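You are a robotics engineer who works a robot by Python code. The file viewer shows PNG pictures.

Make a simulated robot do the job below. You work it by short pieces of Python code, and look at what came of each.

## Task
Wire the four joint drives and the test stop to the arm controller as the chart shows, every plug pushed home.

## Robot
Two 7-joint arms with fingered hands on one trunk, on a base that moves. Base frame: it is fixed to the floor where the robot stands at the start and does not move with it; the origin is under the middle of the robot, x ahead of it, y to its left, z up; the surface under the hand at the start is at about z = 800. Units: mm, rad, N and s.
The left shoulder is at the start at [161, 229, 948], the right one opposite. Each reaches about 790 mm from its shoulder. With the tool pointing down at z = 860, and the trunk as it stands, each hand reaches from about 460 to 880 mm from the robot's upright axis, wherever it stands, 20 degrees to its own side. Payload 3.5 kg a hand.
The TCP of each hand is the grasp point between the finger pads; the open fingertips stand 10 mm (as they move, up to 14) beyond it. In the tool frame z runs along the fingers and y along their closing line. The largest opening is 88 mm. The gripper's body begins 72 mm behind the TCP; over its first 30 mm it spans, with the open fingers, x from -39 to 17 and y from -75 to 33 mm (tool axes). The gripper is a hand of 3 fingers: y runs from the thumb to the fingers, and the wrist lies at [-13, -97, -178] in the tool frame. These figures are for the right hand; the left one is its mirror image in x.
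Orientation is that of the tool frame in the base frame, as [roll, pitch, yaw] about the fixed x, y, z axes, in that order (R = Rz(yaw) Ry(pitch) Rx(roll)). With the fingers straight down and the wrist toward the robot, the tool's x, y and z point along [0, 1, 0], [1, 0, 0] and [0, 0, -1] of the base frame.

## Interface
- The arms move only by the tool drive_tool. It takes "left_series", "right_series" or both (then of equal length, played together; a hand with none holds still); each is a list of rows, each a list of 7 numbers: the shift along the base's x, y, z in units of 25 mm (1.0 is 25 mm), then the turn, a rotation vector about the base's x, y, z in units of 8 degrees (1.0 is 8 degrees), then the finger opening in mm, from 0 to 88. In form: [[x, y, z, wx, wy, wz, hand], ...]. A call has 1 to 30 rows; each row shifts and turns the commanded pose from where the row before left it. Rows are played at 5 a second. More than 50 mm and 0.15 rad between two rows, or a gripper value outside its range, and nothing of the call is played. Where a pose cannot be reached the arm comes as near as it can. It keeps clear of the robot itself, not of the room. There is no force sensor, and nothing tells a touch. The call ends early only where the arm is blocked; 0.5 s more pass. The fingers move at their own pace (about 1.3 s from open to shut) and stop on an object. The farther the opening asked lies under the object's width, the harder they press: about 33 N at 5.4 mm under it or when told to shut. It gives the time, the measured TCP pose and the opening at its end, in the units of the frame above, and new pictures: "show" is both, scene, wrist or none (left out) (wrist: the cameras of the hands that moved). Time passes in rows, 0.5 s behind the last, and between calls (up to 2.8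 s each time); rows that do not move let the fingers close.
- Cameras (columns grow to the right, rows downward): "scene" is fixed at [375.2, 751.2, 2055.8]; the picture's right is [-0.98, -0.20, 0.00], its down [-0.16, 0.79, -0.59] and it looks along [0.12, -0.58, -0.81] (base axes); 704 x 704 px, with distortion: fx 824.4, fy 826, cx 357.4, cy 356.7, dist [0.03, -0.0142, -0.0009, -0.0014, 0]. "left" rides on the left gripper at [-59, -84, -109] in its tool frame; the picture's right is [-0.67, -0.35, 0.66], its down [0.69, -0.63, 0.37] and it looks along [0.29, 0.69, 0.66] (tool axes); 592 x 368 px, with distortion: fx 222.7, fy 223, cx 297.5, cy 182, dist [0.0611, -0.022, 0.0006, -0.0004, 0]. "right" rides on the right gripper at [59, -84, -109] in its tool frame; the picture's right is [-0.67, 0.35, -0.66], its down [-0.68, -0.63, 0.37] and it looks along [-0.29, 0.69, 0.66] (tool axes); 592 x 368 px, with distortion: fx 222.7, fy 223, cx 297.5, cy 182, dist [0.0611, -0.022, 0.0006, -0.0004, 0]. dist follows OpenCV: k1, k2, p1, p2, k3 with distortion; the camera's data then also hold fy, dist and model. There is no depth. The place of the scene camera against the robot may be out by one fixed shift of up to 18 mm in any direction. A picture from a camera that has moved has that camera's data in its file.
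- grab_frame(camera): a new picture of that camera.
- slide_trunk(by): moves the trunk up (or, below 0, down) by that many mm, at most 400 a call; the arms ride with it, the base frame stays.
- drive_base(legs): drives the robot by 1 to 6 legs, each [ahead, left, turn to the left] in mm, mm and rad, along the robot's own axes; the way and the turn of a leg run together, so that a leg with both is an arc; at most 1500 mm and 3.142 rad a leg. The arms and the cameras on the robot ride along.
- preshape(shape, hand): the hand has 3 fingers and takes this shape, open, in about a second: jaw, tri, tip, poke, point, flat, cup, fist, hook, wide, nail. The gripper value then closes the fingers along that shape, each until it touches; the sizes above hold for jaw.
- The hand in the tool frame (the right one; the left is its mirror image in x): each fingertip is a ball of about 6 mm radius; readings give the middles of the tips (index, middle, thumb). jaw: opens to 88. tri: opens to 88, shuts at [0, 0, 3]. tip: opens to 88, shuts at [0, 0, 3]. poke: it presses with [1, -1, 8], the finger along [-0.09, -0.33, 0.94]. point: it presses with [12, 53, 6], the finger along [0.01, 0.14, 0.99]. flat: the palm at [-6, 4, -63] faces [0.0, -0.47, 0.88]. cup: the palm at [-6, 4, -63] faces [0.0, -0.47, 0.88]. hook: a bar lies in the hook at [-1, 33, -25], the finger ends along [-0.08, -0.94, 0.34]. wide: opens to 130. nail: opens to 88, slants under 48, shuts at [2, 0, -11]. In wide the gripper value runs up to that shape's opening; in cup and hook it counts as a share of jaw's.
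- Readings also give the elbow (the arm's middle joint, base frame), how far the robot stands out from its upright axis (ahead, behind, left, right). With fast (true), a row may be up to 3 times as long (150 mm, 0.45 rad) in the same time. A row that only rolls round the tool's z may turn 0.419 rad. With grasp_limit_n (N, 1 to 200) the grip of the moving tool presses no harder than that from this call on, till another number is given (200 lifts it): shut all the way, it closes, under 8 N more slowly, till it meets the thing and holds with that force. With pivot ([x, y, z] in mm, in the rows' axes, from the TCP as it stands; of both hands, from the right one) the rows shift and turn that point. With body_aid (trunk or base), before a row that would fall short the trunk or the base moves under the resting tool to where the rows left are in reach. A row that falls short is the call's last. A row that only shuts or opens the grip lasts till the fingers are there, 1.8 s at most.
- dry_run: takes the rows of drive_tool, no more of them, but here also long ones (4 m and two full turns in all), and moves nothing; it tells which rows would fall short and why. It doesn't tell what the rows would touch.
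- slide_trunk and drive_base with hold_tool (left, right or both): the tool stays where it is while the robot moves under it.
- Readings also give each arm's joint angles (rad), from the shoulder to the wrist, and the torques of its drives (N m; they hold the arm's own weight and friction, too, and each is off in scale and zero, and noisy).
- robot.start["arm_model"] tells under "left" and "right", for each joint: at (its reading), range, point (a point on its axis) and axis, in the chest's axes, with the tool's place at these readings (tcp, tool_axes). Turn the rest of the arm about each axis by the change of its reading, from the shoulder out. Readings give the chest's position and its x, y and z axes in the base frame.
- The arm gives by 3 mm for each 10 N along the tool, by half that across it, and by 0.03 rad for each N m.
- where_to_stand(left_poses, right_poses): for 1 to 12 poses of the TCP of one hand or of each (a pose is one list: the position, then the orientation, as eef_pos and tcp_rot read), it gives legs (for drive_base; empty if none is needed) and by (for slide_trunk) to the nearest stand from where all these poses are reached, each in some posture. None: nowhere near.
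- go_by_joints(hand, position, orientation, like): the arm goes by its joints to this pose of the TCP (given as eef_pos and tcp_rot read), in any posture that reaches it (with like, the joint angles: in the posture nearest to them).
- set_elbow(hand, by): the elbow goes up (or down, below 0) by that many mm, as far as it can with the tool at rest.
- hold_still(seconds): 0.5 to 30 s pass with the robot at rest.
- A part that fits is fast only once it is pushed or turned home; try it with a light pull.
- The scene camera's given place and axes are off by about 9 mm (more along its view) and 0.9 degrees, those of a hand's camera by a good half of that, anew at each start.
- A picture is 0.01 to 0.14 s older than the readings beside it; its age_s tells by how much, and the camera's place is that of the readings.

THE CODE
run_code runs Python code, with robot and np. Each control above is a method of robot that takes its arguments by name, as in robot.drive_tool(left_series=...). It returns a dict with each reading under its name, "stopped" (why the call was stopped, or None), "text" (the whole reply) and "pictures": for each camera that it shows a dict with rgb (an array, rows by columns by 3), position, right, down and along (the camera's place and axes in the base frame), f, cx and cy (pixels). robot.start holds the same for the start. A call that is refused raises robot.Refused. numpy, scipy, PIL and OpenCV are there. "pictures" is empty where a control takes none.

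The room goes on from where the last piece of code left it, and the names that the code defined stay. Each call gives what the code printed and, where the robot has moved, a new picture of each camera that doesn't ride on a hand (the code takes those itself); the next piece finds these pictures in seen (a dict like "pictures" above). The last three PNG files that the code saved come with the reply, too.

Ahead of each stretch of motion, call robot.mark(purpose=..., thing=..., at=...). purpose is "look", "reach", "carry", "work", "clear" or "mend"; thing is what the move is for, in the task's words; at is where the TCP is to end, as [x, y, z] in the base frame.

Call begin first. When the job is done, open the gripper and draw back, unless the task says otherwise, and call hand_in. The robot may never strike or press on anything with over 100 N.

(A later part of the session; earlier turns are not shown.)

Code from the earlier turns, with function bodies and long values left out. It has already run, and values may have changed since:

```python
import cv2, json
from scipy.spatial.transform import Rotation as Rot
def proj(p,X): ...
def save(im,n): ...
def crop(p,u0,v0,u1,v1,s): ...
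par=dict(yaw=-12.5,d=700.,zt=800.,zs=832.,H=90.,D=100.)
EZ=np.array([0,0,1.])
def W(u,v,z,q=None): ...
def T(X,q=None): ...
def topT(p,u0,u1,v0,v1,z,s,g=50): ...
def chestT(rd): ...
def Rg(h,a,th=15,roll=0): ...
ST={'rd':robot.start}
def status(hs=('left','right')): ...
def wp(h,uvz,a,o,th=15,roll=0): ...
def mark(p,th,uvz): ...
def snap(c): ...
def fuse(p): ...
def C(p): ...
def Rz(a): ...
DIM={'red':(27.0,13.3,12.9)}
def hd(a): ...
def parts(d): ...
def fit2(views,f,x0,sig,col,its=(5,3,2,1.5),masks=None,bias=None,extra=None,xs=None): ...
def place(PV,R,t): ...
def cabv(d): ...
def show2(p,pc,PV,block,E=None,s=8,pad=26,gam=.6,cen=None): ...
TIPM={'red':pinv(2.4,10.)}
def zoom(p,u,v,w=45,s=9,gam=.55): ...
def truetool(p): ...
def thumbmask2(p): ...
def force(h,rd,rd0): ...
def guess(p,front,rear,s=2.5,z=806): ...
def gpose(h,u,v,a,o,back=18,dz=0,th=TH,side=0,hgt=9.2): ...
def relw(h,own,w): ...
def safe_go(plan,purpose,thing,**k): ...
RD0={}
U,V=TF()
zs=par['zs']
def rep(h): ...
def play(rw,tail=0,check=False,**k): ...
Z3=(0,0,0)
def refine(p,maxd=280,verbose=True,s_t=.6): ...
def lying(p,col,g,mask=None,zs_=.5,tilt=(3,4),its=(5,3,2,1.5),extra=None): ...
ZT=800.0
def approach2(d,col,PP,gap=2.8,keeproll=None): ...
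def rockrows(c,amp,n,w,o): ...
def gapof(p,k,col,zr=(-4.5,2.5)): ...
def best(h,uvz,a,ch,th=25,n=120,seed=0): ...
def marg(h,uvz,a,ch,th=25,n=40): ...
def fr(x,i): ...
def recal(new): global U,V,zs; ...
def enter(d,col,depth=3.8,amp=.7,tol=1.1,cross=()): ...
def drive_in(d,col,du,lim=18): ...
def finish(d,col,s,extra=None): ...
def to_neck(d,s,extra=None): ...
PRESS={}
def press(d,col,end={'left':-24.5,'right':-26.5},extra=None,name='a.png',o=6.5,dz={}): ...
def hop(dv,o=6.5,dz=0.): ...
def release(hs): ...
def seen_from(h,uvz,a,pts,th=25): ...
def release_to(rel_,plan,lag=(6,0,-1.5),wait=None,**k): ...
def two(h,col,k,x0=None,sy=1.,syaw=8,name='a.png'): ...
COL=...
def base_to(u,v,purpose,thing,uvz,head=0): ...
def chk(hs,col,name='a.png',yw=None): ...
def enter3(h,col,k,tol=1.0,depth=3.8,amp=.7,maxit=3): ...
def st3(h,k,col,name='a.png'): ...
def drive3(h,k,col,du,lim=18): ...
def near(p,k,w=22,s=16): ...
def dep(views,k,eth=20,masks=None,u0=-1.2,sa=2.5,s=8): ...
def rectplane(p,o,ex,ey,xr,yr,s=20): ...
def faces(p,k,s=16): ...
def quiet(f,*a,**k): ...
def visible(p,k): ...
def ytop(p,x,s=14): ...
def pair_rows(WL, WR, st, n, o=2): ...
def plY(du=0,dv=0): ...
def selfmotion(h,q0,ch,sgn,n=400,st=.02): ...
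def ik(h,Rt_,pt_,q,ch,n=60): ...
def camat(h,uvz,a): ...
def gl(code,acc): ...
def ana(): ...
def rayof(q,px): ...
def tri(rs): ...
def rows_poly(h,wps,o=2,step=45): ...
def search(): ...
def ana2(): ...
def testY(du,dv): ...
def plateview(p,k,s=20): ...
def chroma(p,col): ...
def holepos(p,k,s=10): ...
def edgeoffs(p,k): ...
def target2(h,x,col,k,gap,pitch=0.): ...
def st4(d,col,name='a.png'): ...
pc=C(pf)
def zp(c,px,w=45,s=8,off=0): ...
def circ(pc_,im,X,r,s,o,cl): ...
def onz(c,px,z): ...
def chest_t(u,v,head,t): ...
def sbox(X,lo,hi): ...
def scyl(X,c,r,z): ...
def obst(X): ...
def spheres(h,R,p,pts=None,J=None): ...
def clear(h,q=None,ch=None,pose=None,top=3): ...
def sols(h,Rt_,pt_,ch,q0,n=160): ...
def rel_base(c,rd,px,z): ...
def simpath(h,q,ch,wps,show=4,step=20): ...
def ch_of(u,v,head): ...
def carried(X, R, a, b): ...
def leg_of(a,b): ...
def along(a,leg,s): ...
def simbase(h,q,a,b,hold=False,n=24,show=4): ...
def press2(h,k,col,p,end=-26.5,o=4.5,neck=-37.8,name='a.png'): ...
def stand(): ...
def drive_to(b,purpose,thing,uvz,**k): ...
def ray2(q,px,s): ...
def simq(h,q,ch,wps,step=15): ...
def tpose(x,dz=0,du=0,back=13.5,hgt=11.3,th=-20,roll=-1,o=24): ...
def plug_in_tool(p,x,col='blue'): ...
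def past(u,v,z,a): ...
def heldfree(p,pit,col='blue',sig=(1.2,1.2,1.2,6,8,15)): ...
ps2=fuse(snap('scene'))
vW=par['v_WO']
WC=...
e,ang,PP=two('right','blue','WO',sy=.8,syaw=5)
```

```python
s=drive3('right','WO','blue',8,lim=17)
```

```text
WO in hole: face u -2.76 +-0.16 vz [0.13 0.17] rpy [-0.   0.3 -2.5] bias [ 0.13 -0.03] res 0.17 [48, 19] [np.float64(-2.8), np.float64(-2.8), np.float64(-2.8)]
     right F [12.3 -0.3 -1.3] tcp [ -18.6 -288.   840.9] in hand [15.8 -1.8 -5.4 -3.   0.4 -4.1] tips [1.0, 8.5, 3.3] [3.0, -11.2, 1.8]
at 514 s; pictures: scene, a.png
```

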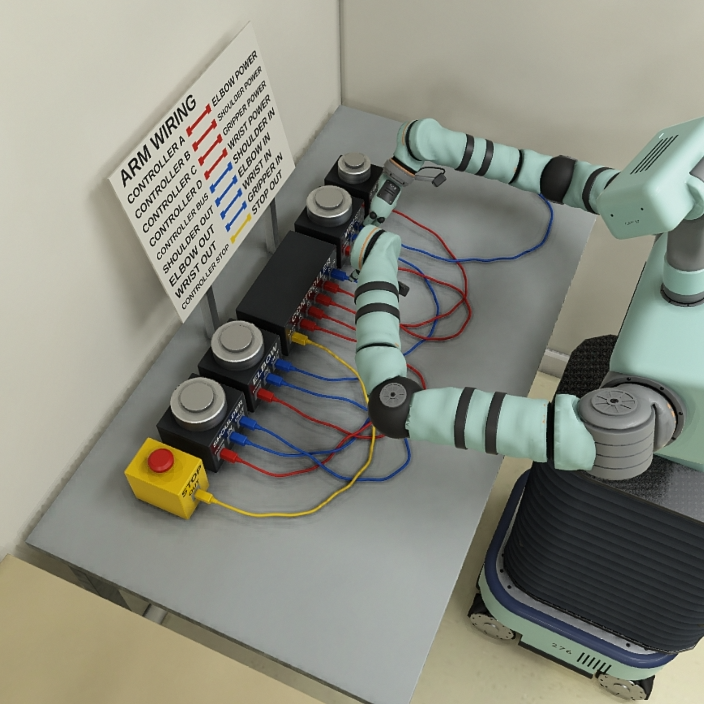

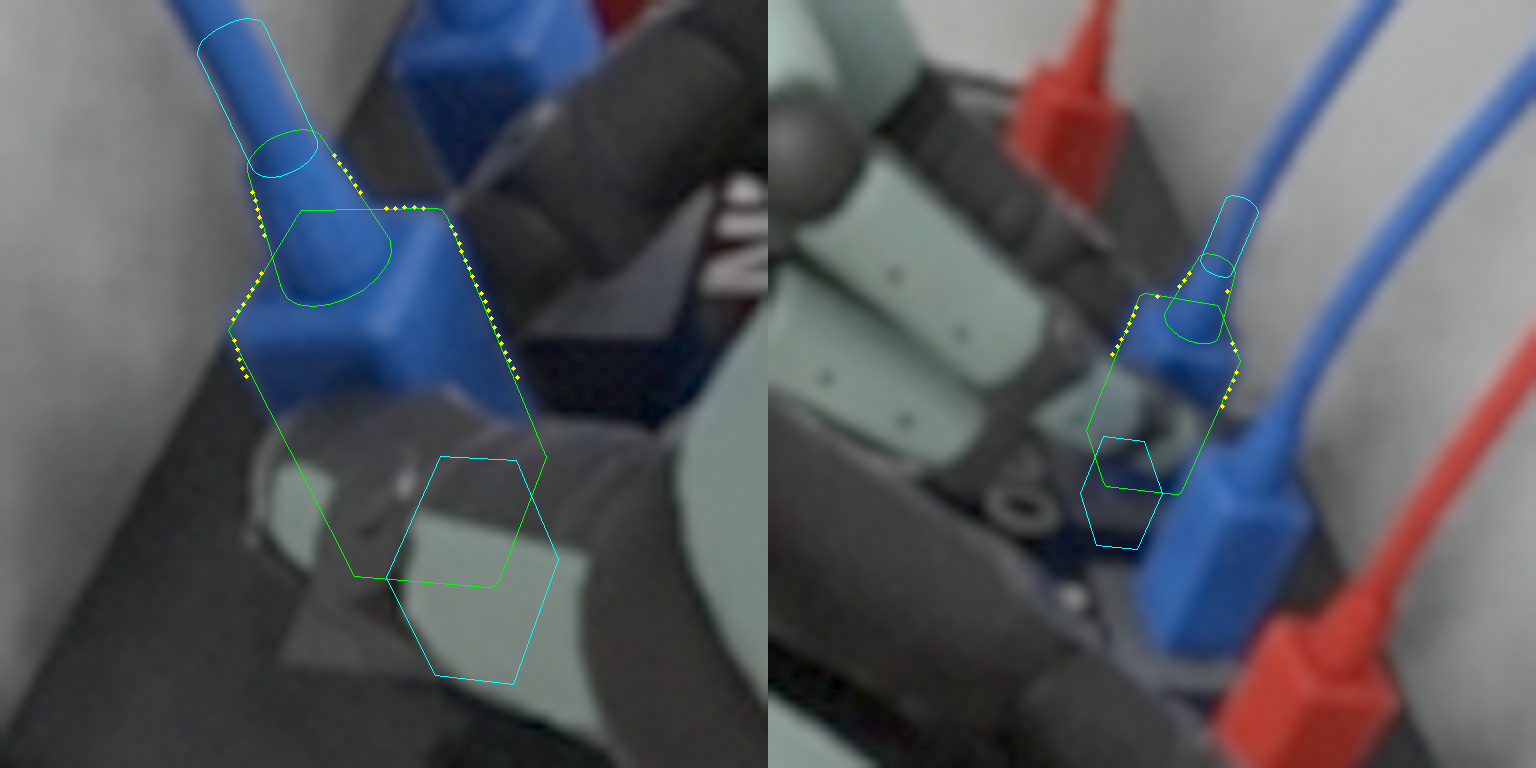

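```python
to_neck({'right':'WO'},s)
p=fuse(snap('right')); refine(p,verbose=False); print(T(truetool(p)[1]).round(1))
p2=press2('right','WO','blue',p,neck=s['right'][0][0]-36.4)
pl=fuse(snap('left')); refine(pl,verbose=False); x,im=dep([pl],'WO'); save(im,'b.png')
```

```text
[ -42.  -289.1  838. ]
   F [30.8 -3.8 -2.4] tcp [ -32.2 -289.1  842.1] [2.1, 5.7, 2.8] [4.6, -7.5, 1.6] 6.5
WO in hole: face u -0.96 +-0.80 vz [-0.05 -0.05] rpy [-0.1 -0.4  0.5] bias [-0.05] res 0.37 [13]
gap -1.29
WO in hole: face u -1.73 +-1.92 vz [-0.01  0.07] rpy [-1.8 -0.1 -0.5] bias [0.07] res 0.31 [20]
at 519 s; pictures: scene, a.png, b.png
```

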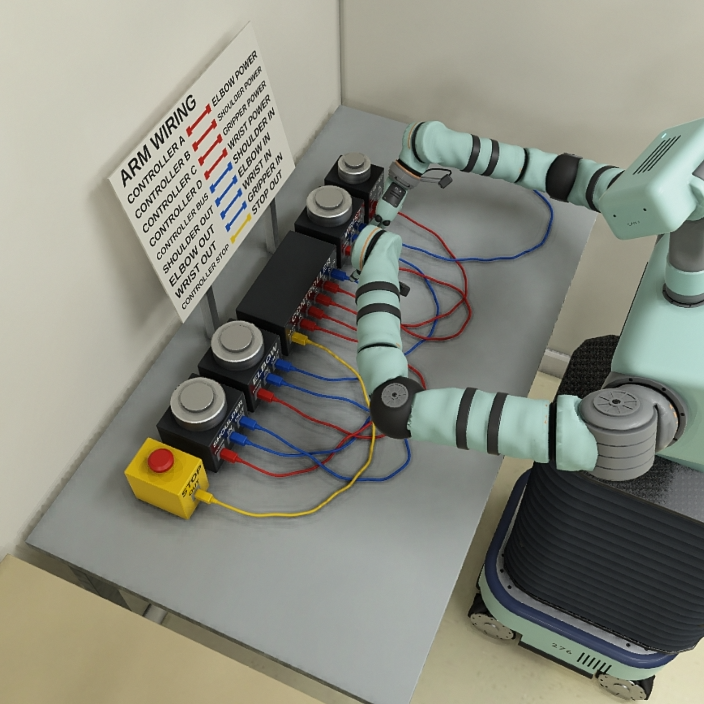

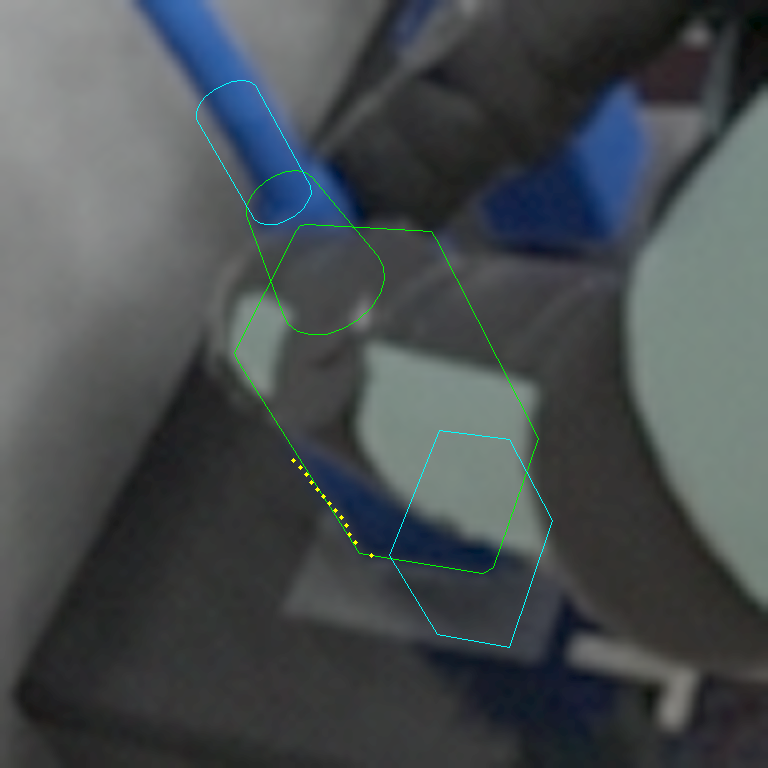

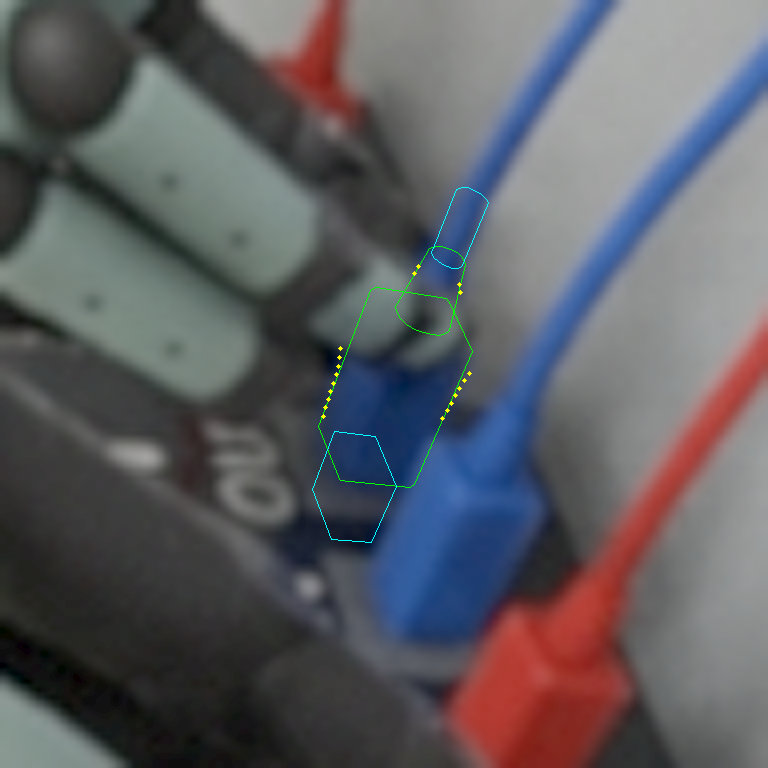

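```python
for k,pp in PRESS.items():
    print(k,pp['cam'],'gap',gapof(pp,k,COL[k]) if k in COL else None,'tcp',T(truetool(pp)[1]).round(1))
ks=[k for k in PRESS if PRESS[k]['cam']=='right' and COL.get(k)=='blue']; print(ks)
ims=[]
for k in ks:
    im=rectplane(PRESS[k],W(0,par['v_'+k]-6.65,zs),U,-EZ,(-16,10),(-10,14),16); im[::6,16*16]=(255,255,0); ims.append(im)
save(np.hstack(ims),'a.png')
ps=snap('scene'); save(topT(C(fuse(ps)),-480,120,-680,-150,804,1.8),'b.png')
```

```text
C right gap -1.85 tcp [-32.6 -85.8 841.4]
GP right gap -0.6 tcp [ -33.1 -359.   839.3]
B right gap -1.72 tcp [-32.5 -52.6 841.5]
A left gap -1.69 tcp [-30.  -16.6 834.6]
D left gap -1.03 tcp [ -31.2 -123.4  841.2]
WP right gap -1.48 tcp [ -33.2 -219.8  840.2]
WP2 right gap None tcp [ -32.4 -220.   841.7]
SO left gap -0.49 tcp [-32.3 211.1 841.6]
EI right gap -1.97 tcp [-33.1 116.9 839.9]
EI2 right gap None tcp [-33.  116.6 839.8]
EP right gap -1.79 tcp [-32.7 149.7 840.5]
EP2 right gap None tcp [-30.9 150.6 841.2]
EI3 right gap None tcp [-33.6 116.9 841.3]
EI3l left gap None tcp [-51.6 259.5 868.5]
STOP left gap -1.34 tcp [-33.4 360.7 842.5]
CS right gap -1.57 tcp [-39.2  16.5 837.8]
STOP2 left gap None tcp [-31.6 359.8 841.6]
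WO right gap -1.29 tcp [ -32.2 -289.1  842.1]
['EI', 'WO']
at 519 s; pictures: a.png, b.png
```

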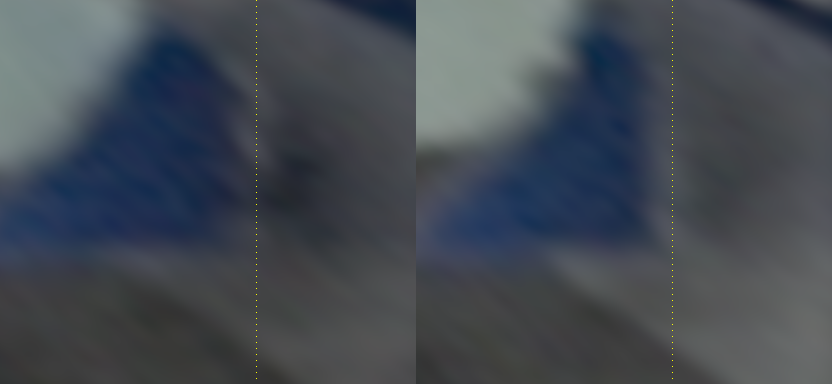

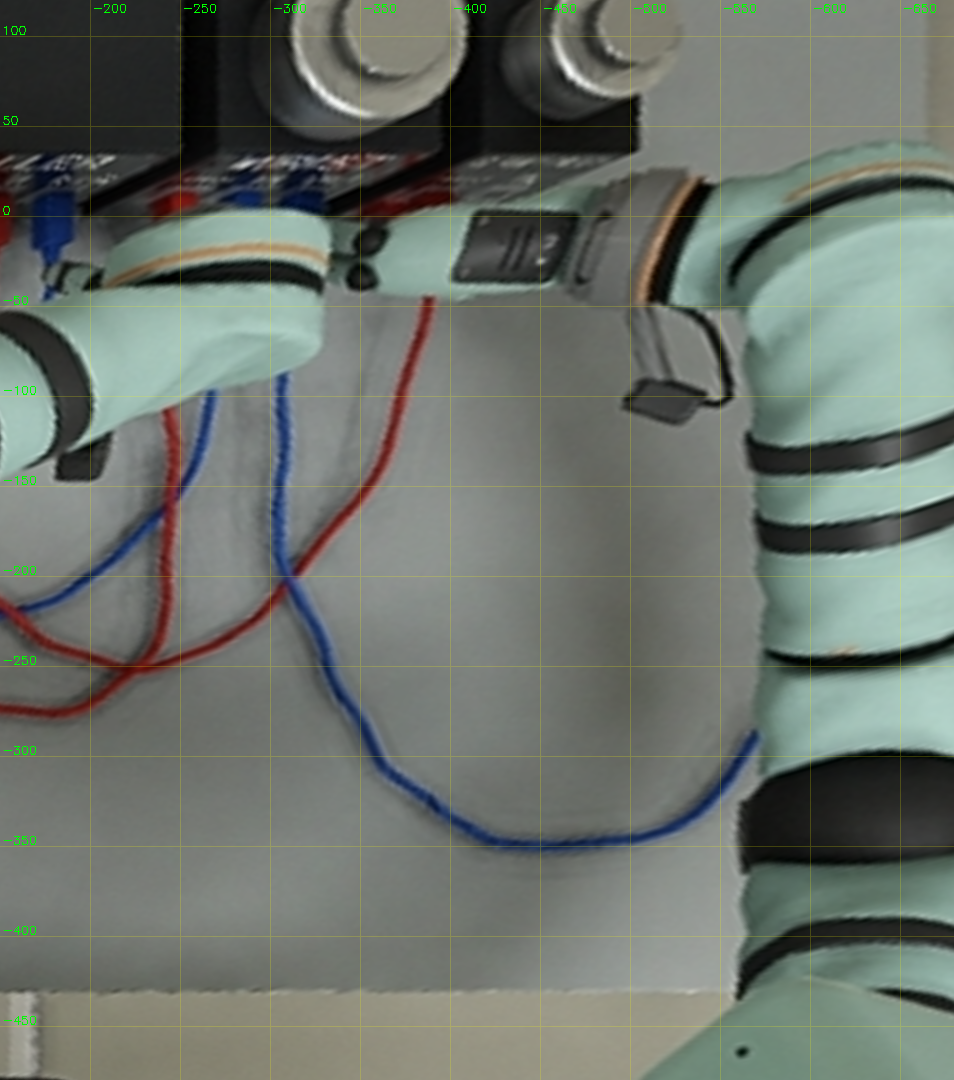

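```python
ul=proj(C(ps2),W(-221,-604,806)); o_=np.floor(ul-20); fr=o_+np.array([1200-960,228])/12; re=o_+np.array([1300-960,325])/12
g=guess(ps2,fr,re,s=1,z=810); print(g); xl,im=lying(ps2,'blue',g,tilt=(1,1)); save(im,'a.png')
q=np.array(ST['rd']['right_joint angles']); ch=chestT(ST['rd'])
hov=gpose('right',xl[0],xl[1],xl[2],24,dz=40,hgt=11.5,back=22,side=4)
WR=[wp('right',(-62,-300,884),hd(-2),24,25),wp('right',(-140,-470,885),hd(-22),24,25),hov]
qq=simq('right',q,ch,WR); qq=simq('right',qq,ch,[gpose('right',xl[0],xl[1],xl[2],24,dz=0,hgt=11.5,back=18.5)]); print(clear('right',qq,ch))
simq('right',qq,ch,[wp('right',(-215,-570,850),hd(-30),24,25),wp('right',(-90,-420,858),hd(-5),24,25),wp('right',(-45,-392,840),hd(0),24,25),wp('right',(-26,-392,840),hd(0),24,25)])
LH=[wp('left',(-54,-252,874),hd(8),24,25)]; simq('left',np.array(ST['rd']['left_joint angles']),ch,LH)
```

```text
(np.float64(-219.775126356199), np.float64(-604.5707189763085), np.float64(-35.51259602218919))
blue lying [-220.34 -605.19  -31.07   -0.01   -0.1     0.04] sd [4.45 4.14 3.52 0.5  1.   1.  ] res 0.5 14 max u -207.0
q min [-0.02  0.77 -0.43  1.39  1.85 -1.53 -0.82] max [ 1.1   1.28  0.44  1.79  2.01 -1.32 -0.58] end [-0.02  1.21  0.44  1.79  2.01 -1.33 -0.82] el z 945.0 [-623. -620.  961.] (37.0, 'wbox', 'itip')
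q min [-0.01  1.13  0.38  1.75  1.95 -1.32 -0.91] max [ 0.    1.19  0.42  1.78  1.99 -1.3  -0.85] end [ 0.    1.13  0.38  1.75  1.95 -1.3  -0.91] el z 938.0 [-623. -611.  938.] (23.9, 'table', 'i1')
[(23.9, 'table', 'i1'), (33.6, 'rwall', 'wrist'), (270.3, 'gbox', 'i1')]
q min [ 0.02  0.83 -0.33  1.1   1.96 -1.6  -1.1 ] max [ 1.08  1.24  0.38  1.79  2.02 -1.31 -0.79] end [ 1.08  0.83 -0.33  1.1   1.99 -1.6  -1.1 ] el z 944.0 [-371. -505.  953.] (18.7, 'gbox', 'itip')
q min [ 1.53  0.24 -1.07  1.04  1.42 -1.11 -0.12] max [ 1.65  0.53 -1.05  1.38  1.45 -1.07 -0.07] end [ 1.65  0.24 -1.07  1.04  1.42 -1.07 -0.12] el z 1015.0 [-281.   79. 1024.] (44.4, 'wbox', 'itip')
at 519 s; pictures: a.png
```

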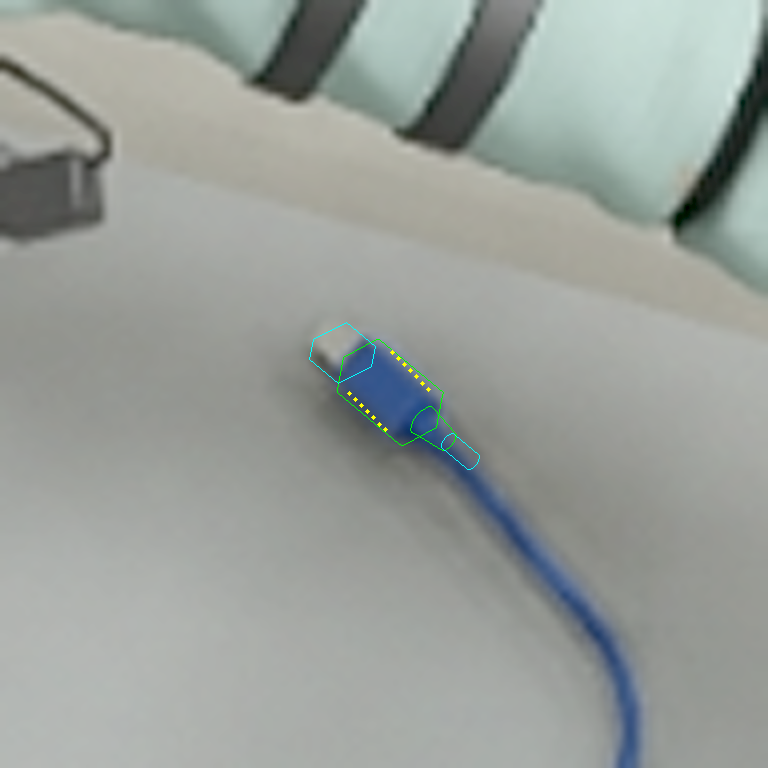

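```python
mark('reach','last blue cable: its near plug',T(hov[0]))
rw=release_to(['right'],{'right':WR,'left':LH},lag=(7,0,-1.5),wait=7); print({h:len(x) for h,x in rw.items()})
play(rw,check=True); status()
p=fuse(snap('right')); refine(p,maxd=420); save(crop(p,0,0,592,368,2.5),'a.png')
pl=fuse(snap('left')); refine(pl); save(crop(pl,0,0,592,368,2.5),'b.png')
```

```text
{'right': 16, 'left': 10}
left T [ -51.5 -251.2  872.8] open 22.1 elbow [-275.   84. 1023.] q [ 1.64  0.27 -1.07  1.09  1.4  -1.08 -0.09]
right T [-237.1 -593.6  849.2] open 22.9 elbow [-626. -617.  956.] q [-0.05  1.19  0.49  1.83  2.   -1.36 -0.8 ]
right no plates
left refined [ 0.64 -1.43 -0.4 ] [-0.01 -0.01 -0.03] n 119 / 121 ['GP', 'WI', 'WO', 'WP'] res 0.11 [95, 95, 95, 95, 95]
at 524 s; pictures: scene, a.png, b.png
```

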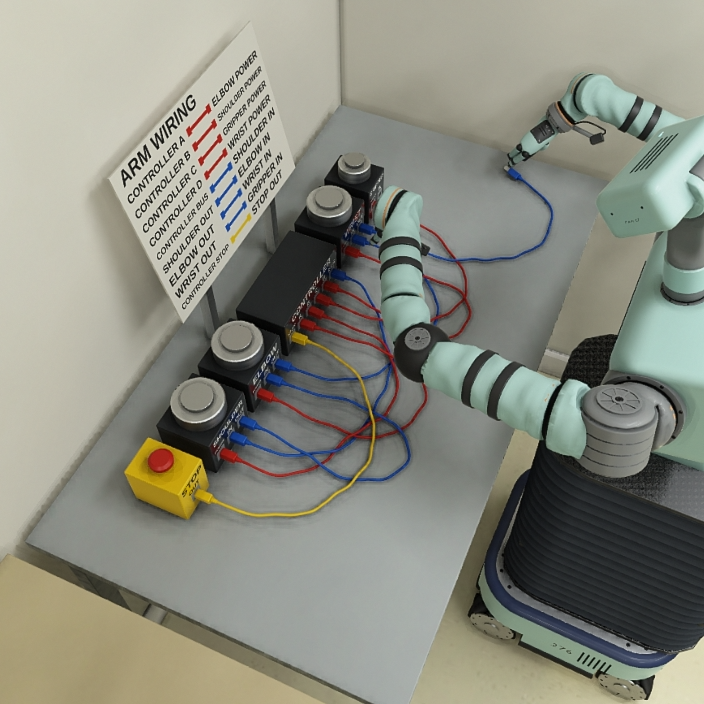

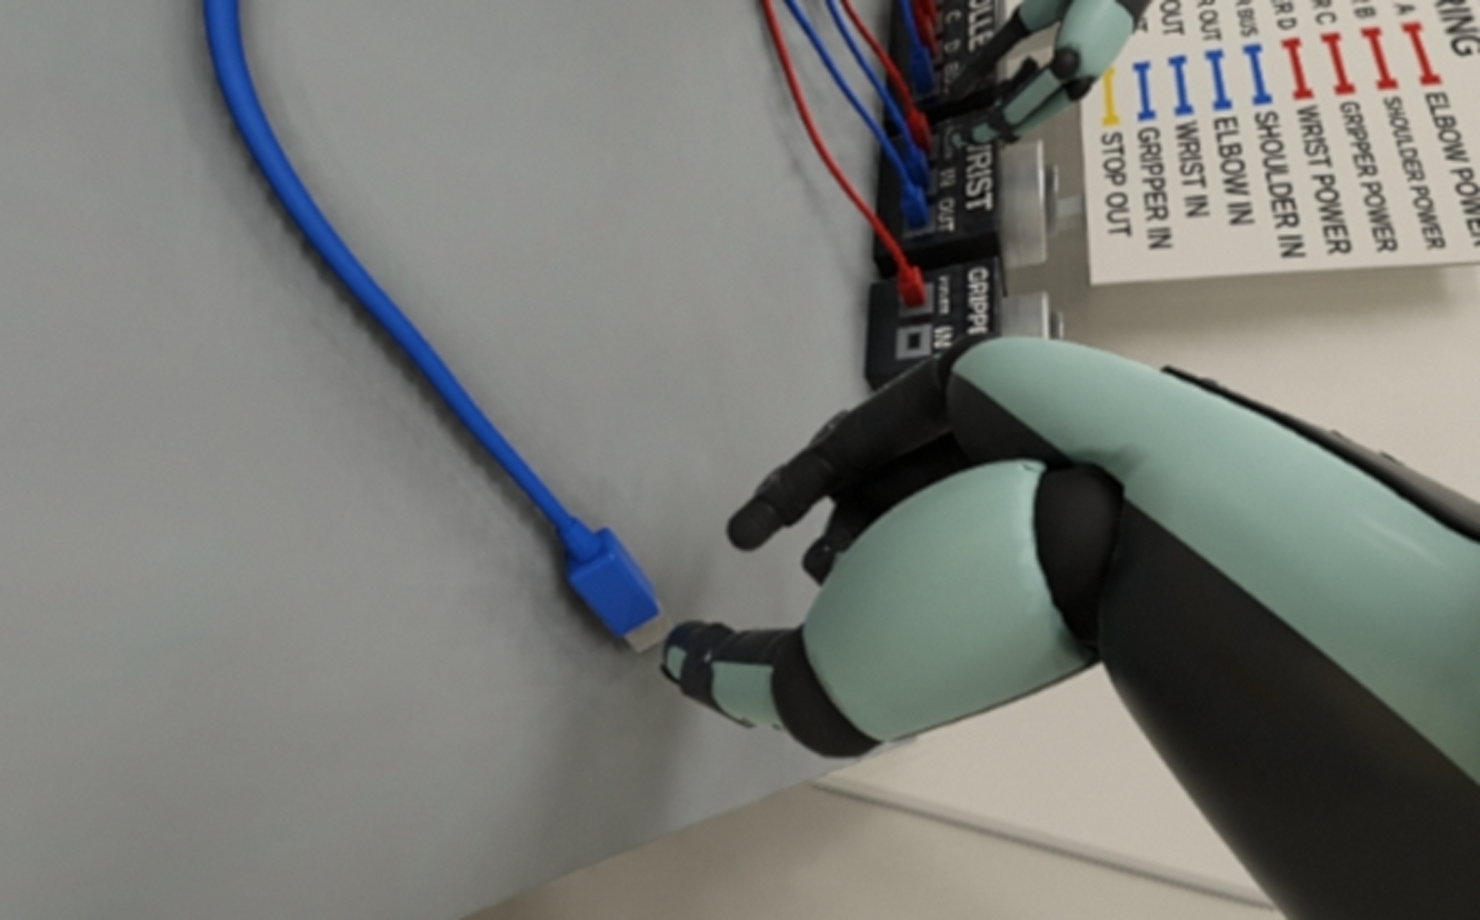

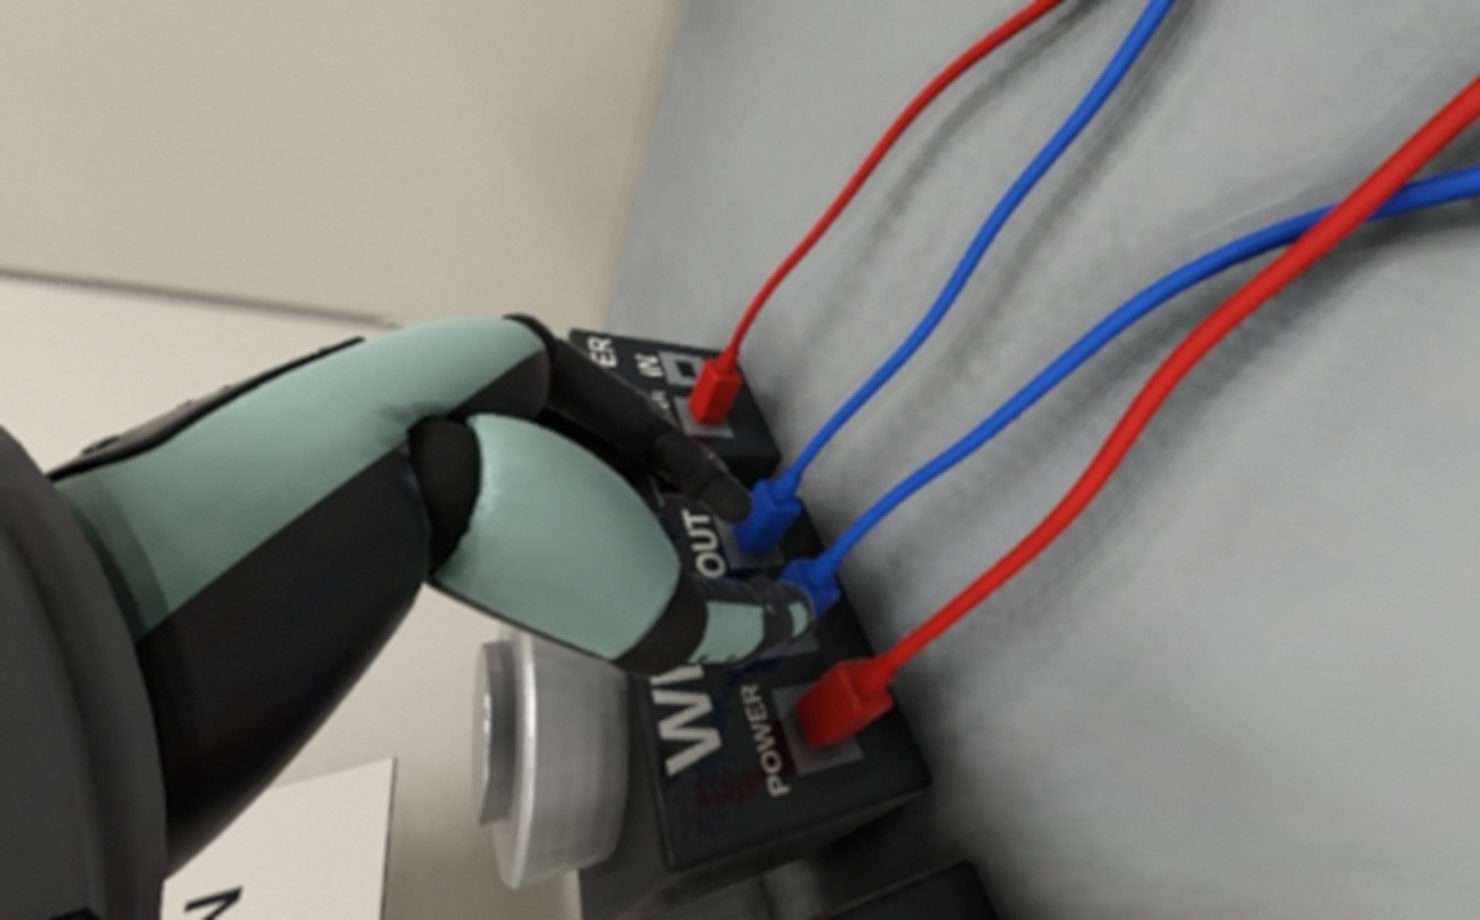

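```python
g=guess(p,(635,615),(590,552),z=808); print(g)
def lying2(p,col,g,r0,mask=None,sr=15,its=(5,3,2,1.5),sz=.5):
    dd=DIM[col]
    def f(x,i):
        R=Rz(x[2]+par['yaw'])@Rot.from_euler('xy',x[4:6],degrees=True).as_matrix(); r_=np.radians(x[4]); hz=(dd[2]/2-.4)*abs(np.cos(r_))+(dd[1]/2-.4)*abs(np.sin(r_))+.4; t=W(x[0],x[1],ZT+hz+x[3])
        return C(p),place(parts(dd),R,t),place([cabv(dd),TIPM[col]],R,t)
    x,E,e,sd=fit2([p],f,[*g[:3],0,r0,0],[6,6,10,sz,sr,6],col,its=its,masks=[mask])
    print(col,'lying',x.round(2),'sd',sd.round(2),'res',round(e,2),len(E[0])); return x,show2(p,*f(x,0),E[0],s=8,pad=26)
ims=[]
for r0 in (30,-30):
    x,im=lying2(p,'blue',g,r0); ims.append(im)
save(np.hstack(ims),'a.png'); uv=proj(C(p),W(x[0],x[1],808)); save(zoom(p,uv[0]-8,uv[1]-10,32,14),'b.png')
ims=[dep([pl],k)[1] for k in ('WO','WP','GP')]; save(cv2.resize(np.hstack(ims),None,fx=.65,fy=.65),'c.png')
```

```text
(np.float64(-219.39219440580598), np.float64(-603.0507268519989), np.float64(-30.87997170425869))
blue lying [-219.32 -602.43  -32.01   -0.17   11.89   -4.39] sd [0.81 0.26 1.6  0.48 1.57 2.58] res 0.77 74
blue lying [-221.68 -601.56  -27.51    0.24  -39.56    0.56] sd [0.61 0.21 0.92 0.43 0.89 1.34] res 0.13 73
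WO in hole: face u -1.92 +-0.89 vz [ 0.14 -0.21] rpy [ 0.   0.4 -0.6] bias [-0.02] res 1.07 [44]
WP in hole: face u -1.90 +-0.54 vz [0.09 0.  ] rpy [ 0.1 -1.4  0.1] bias [0.03] res 0.16 [68]
GP in hole: face u -1.64 +-0.44 vz [-0.1   0.24] rpy [-2.4  1.4 -0.1] bias [0.02] res 0.2 [48]
at 524 s; pictures: a.png, b.png, c.png
```

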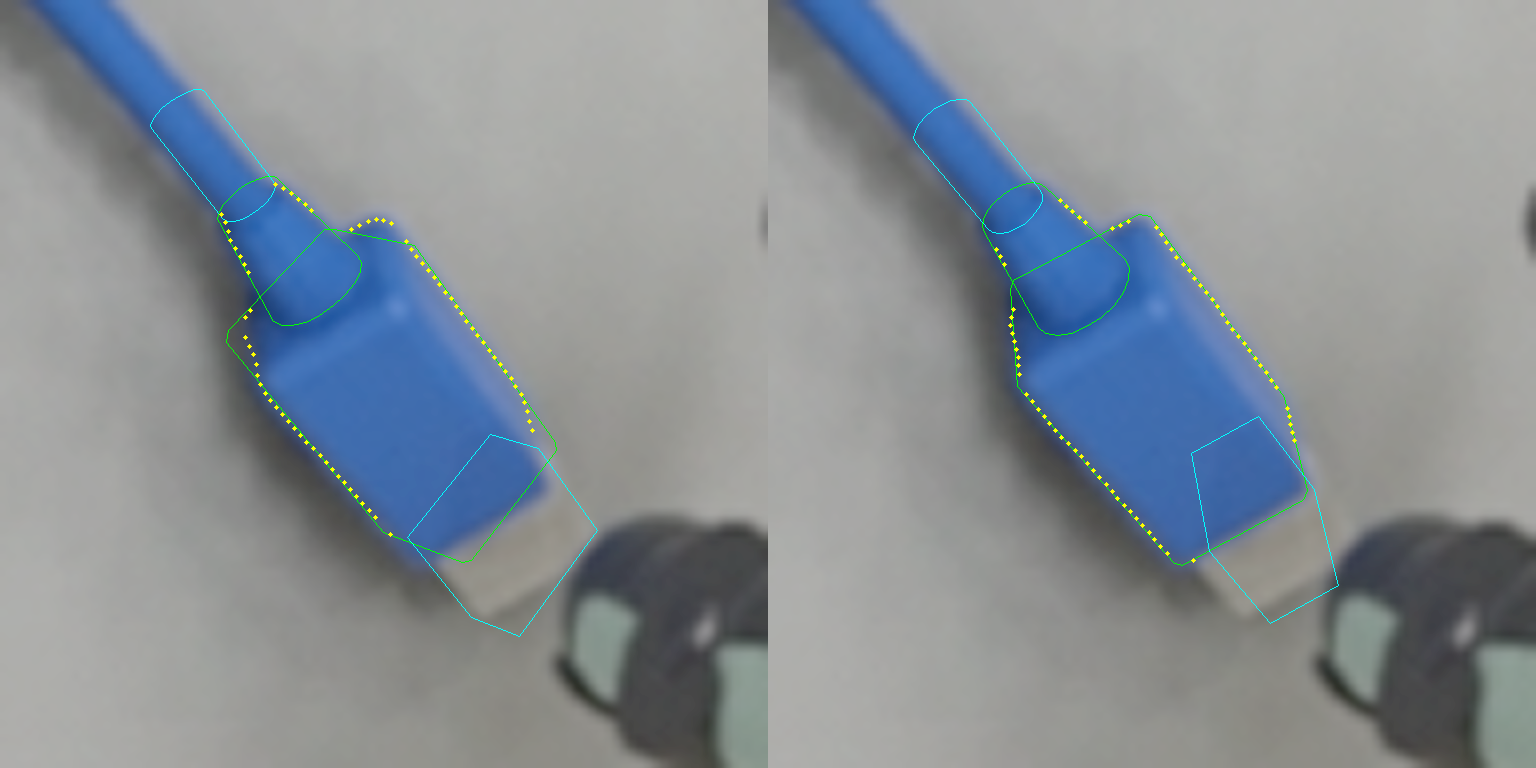

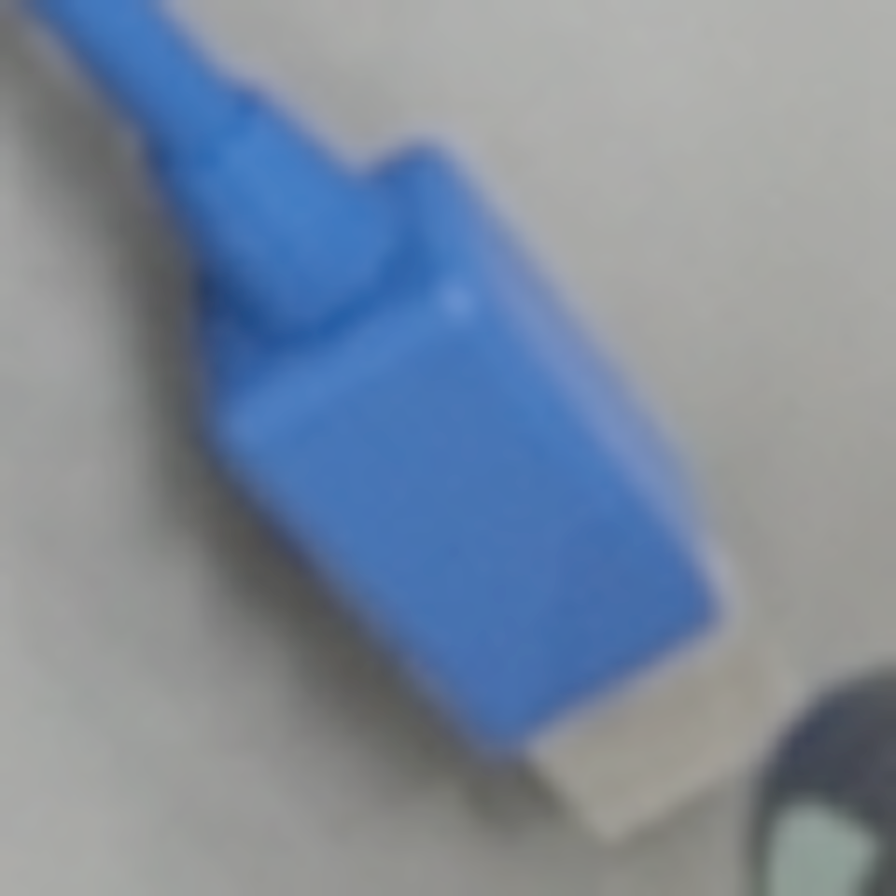

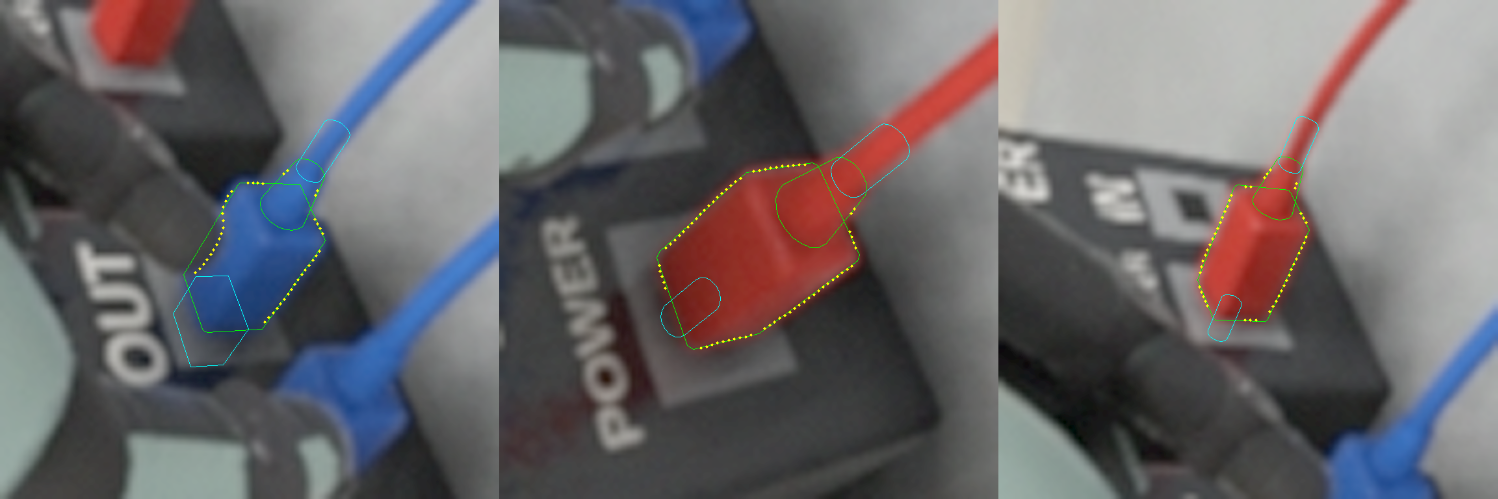

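```python
xr,im=lying2(p,'blue',x,50); save(im,'a.png')
PC=np.array([.3,-.7,2.6])
def rollgrasp(x,rho,th,zc,dz=0,back=16.5,side=0,dh=0,o=22):
    a=np.radians(x[2]); R=Rg('right',hd(x[2]+dh),th,rho); c=W(x[0]-back*np.cos(a)-side*np.sin(a),x[1]-back*np.sin(a)+side*np.cos(a),ZT+zc+dz); return (c-R@PC,R,o)
q=np.array(ST['rd']['right_joint angles']); ch=chestT(ST['rd'])
for rho,th,dh in ((18,25,0),(18,30,-3),(22,32,-4),(25,33,-5)):
    w=rollgrasp(xr,rho,th,12,dh=dh); qq=simq('right',q,ch,[rollgrasp(xr,rho,th,12,16,dh=dh),w]); print(rho,th,dh,clear('right',qq,ch)); X,r_,nm=spheres('right',w[1],w[0]); print('   low',[(n,round(z-r-800,1)) for n,z,r in zip(nm,X[:,2],r_) if z-r<830])
```

```text
blue lying [-221.69 -601.46  -27.08    0.08   48.93    1.28] sd [0.66 0.32 1.22 0.48 0.92 1.9 ] res 0.14 68
q min [-0.04  0.97  0.5   1.6   2.04 -1.43 -1.13] max [ 0.03  1.16  0.53  1.8   2.28 -1.37 -0.84] end [ 0.03  0.97  0.51  1.6   2.26 -1.43 -1.13] el z 896.0 [-623. -589.  896.] (-10.7, 'rwall', 'wrist')
18 25 0 [(-10.7, 'rwall', 'wrist'), (33.6, 'table', 'i1'), (274.6, 'gbox', 'itip')]
   low [('itip', np.float64(11.2)), ('ttip', np.float64(0.4)), ('t1', np.float64(18.5))]
q min [-0.05  0.89  0.51  1.7   2.02 -1.35 -1.14] max [-0.02  1.15  0.58  1.82  2.14 -1.33 -0.84] end [-0.02  0.89  0.57  1.7   2.13 -1.33 -1.14] el z 879.0 [-639. -576.  879.] (3.9, 'rwall', 'wrist')
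18 30 -3 [(4.0, 'rwall', 'wrist'), (32.4, 'table', 'i1'), (274.2, 'gbox', 'itip')]
   low [('itip', np.float64(11.3)), ('ttip', np.float64(0.5)), ('t1', np.float64(17.4))]
q min [-0.05  0.82  0.51  1.7   2.01 -1.35 -1.19] max [-0.02  1.15  0.61  1.82  2.15 -1.3  -0.83] end [-0.02  0.82  0.6   1.7   2.14 -1.3  -1.19] el z 865.0 [-643. -565.  865.] (3.2, 'rwall', 'wrist')
22 32 -4 [(3.4, 'rwall', 'wrist'), (23.9, 'table', 'cam'), (274.5, 'gbox', 'itip')]
   low [('itip', np.float64(12.5)), ('ttip', np.float64(-0.6)), ('t1', np.float64(14.6)), ('cam', np.float64(23.9))]
q min [-0.05  0.78  0.51  1.7   2.01 -1.35 -1.21] max [-0.02  1.15  0.63  1.82  2.16 -1.28 -0.83] end [-0.02  0.78  0.62  1.7   2.15 -1.29 -1.21] el z 856.0 [-645. -556.  856.] (3.3, 'rwall', 'wrist')
25 33 -5 [(3.4, 'rwall', 'wrist'), (16.0, 'table', 'cam'), (274.7, 'gbox', 'itip')]
   low [('itip', np.float64(13.3)), ('ttip', np.float64(-1.5)), ('t1', np.float64(12.6)), ('t2', np.float64(27.3)), ('cam', np.float64(16.0))]
at 524 s; pictures: a.png
```

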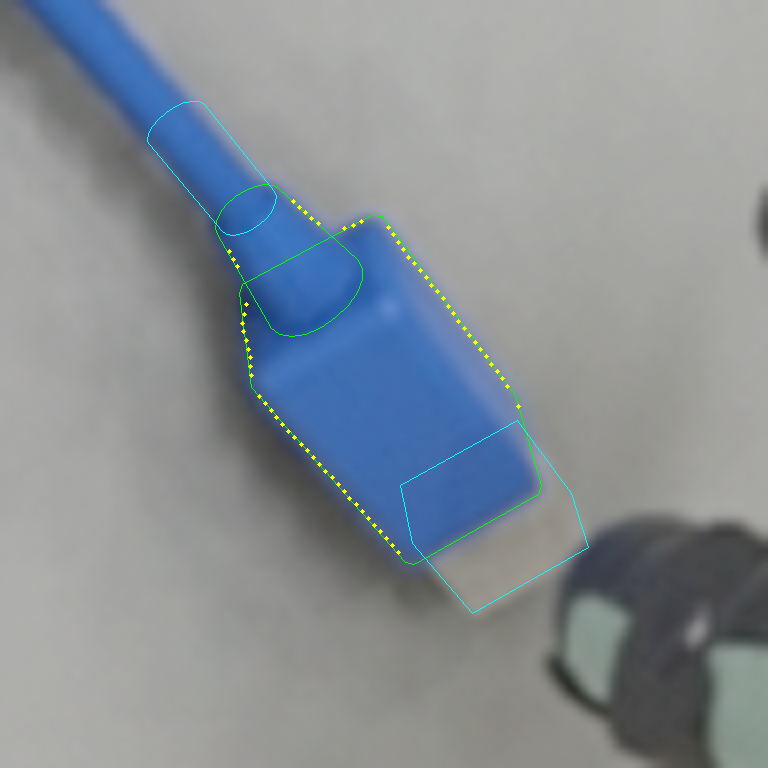

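```python
A=[];b=[]
for c_,px,s_ in ((C(p),(900,808),2.5),(C(p),(1200,887),2.5),(pc,(340.3,25),1),(pc,(341.4,85),1),(C(pl),(100,283),2.5),(C(pl),(330,310),2.5)):
    o,dd=ray2(c_,px,s_); n=np.array([-dd[1],dd[0]]); n/=np.linalg.norm(n); A.append(n); b.append(n@o[:2])
sol=np.linalg.lstsq(np.array(A),np.array(b),rcond=None)[0]; print('corner',sol.round(1),(np.array(A)@sol-b).round(1))
for rho,th,dh in ((16,30,-6),(19,32,-7),(22,33,-8)):
    w=rollgrasp(xr,rho,th,12,dh=dh); qq=simq('right',q,ch,[rollgrasp(xr,rho,th,12,16,dh=dh),w]); print(rho,th,dh,clear('right',qq,ch))
```

```text
corner [ 239.4 -727.7] [ 0.5 -0.7 -0.3 -0.5 -1.5  2.4]
q min [-0.05  0.89  0.51  1.75  2.01 -1.35 -1.08] max [-0.04  1.15  0.58  1.82  2.05 -1.27 -0.83] end [-0.04  0.89  0.56  1.75  2.03 -1.27 -1.08] el z 880.0 [-644. -577.  880.] (14.3, 'rwall', 'wrist')
16 30 -6 [(14.4, 'rwall', 'wrist'), (31.8, 'table', 'i1'), (273.7, 'gbox', 'itip')]
q min [-0.06  0.83  0.51  1.77  2.   -1.34 -1.12] max [-0.04  1.15  0.6   1.83  2.04 -1.24 -0.83] end [-0.04  0.83  0.59  1.77  2.03 -1.24 -1.12] el z 868.0 [-649. -566.  868.] (15.3, 'rwall', 'wrist')
19 32 -7 [(15.4, 'rwall', 'wrist'), (29.7, 'table', 'cam'), (273.9, 'gbox', 'itip')]
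q min [-0.06  0.78  0.51  1.77  2.   -1.34 -1.15] max [-0.04  1.15  0.63  1.83  2.04 -1.22 -0.82] end [-0.04  0.78  0.61  1.77  2.03 -1.22 -1.15] el z 858.0 [-651. -557.  858.] (15.2, 'rwall', 'wrist')
22 33 -8 [(15.3, 'rwall', 'wrist'), (21.9, 'table', 'cam'), (274.1, 'gbox', 'itip')]
at 524 s; pictures: none, as the robot has not moved
```

```python
RG=dict(rho=19,th=32,dh=-8)
r=safe_go({'right':[relw('right',p,rollgrasp(xr,zc=12.3,dz=15,**RG))]},'reach','last blue cable: its near plug',step=10,rstep=.07)
print(clear('right',np.array(ST['rd']['right_joint angles']),chestT(ST['rd'])))
p=fuse(snap('right')); refine(p,maxd=450); xr2,im=lying2(p,'blue',xr,49,mask=thumbmask2(p)); save(im,'a.png'); save(crop(p,0,0,592,368,2.5),'b.png')
R,t=truetool(p); print(T(t+np.array(ST['rd']['right_fingertips'])@R.T).round(1),ST['rd']['right_fingertips'])
```

```text
right T [-235.  -592.7  830.9] open 21.9 elbow [-652. -574.  877.] q [-0.07  0.86  0.61  1.81  2.02 -1.22 -1.06]
  err right [1.2 1.5 1.2] [ 0.1 -0.1 -0.1]
[(19.3, 'rwall', 'wrist'), (31.3, 'table', 'itip'), (274.6, 'gbox', 'itip')]
right refined [ 0.06 -0.26 -0.12] [-0.01  0.02 -0.05] n 94 / 95 ['GI', 'GP'] res 0.11 [72, 72, 72, 72, 72]
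blue lying [-218.98 -601.45  -26.73   -0.06   48.55    0.54] sd [1.28 0.71 2.59 0.44 0.92 1.71] res 0.29 54
[[-224.7 -580.7  834.8]
 [-257.6 -597.2  865.2]
 [-245.1 -608.1  823.6]] [[-0.6, 17.6, 2.7], [-6.7, -3.1, -39.9], [-0.2, -18.4, 1.7]]
at 525 s; pictures: scene, a.png, b.png
```

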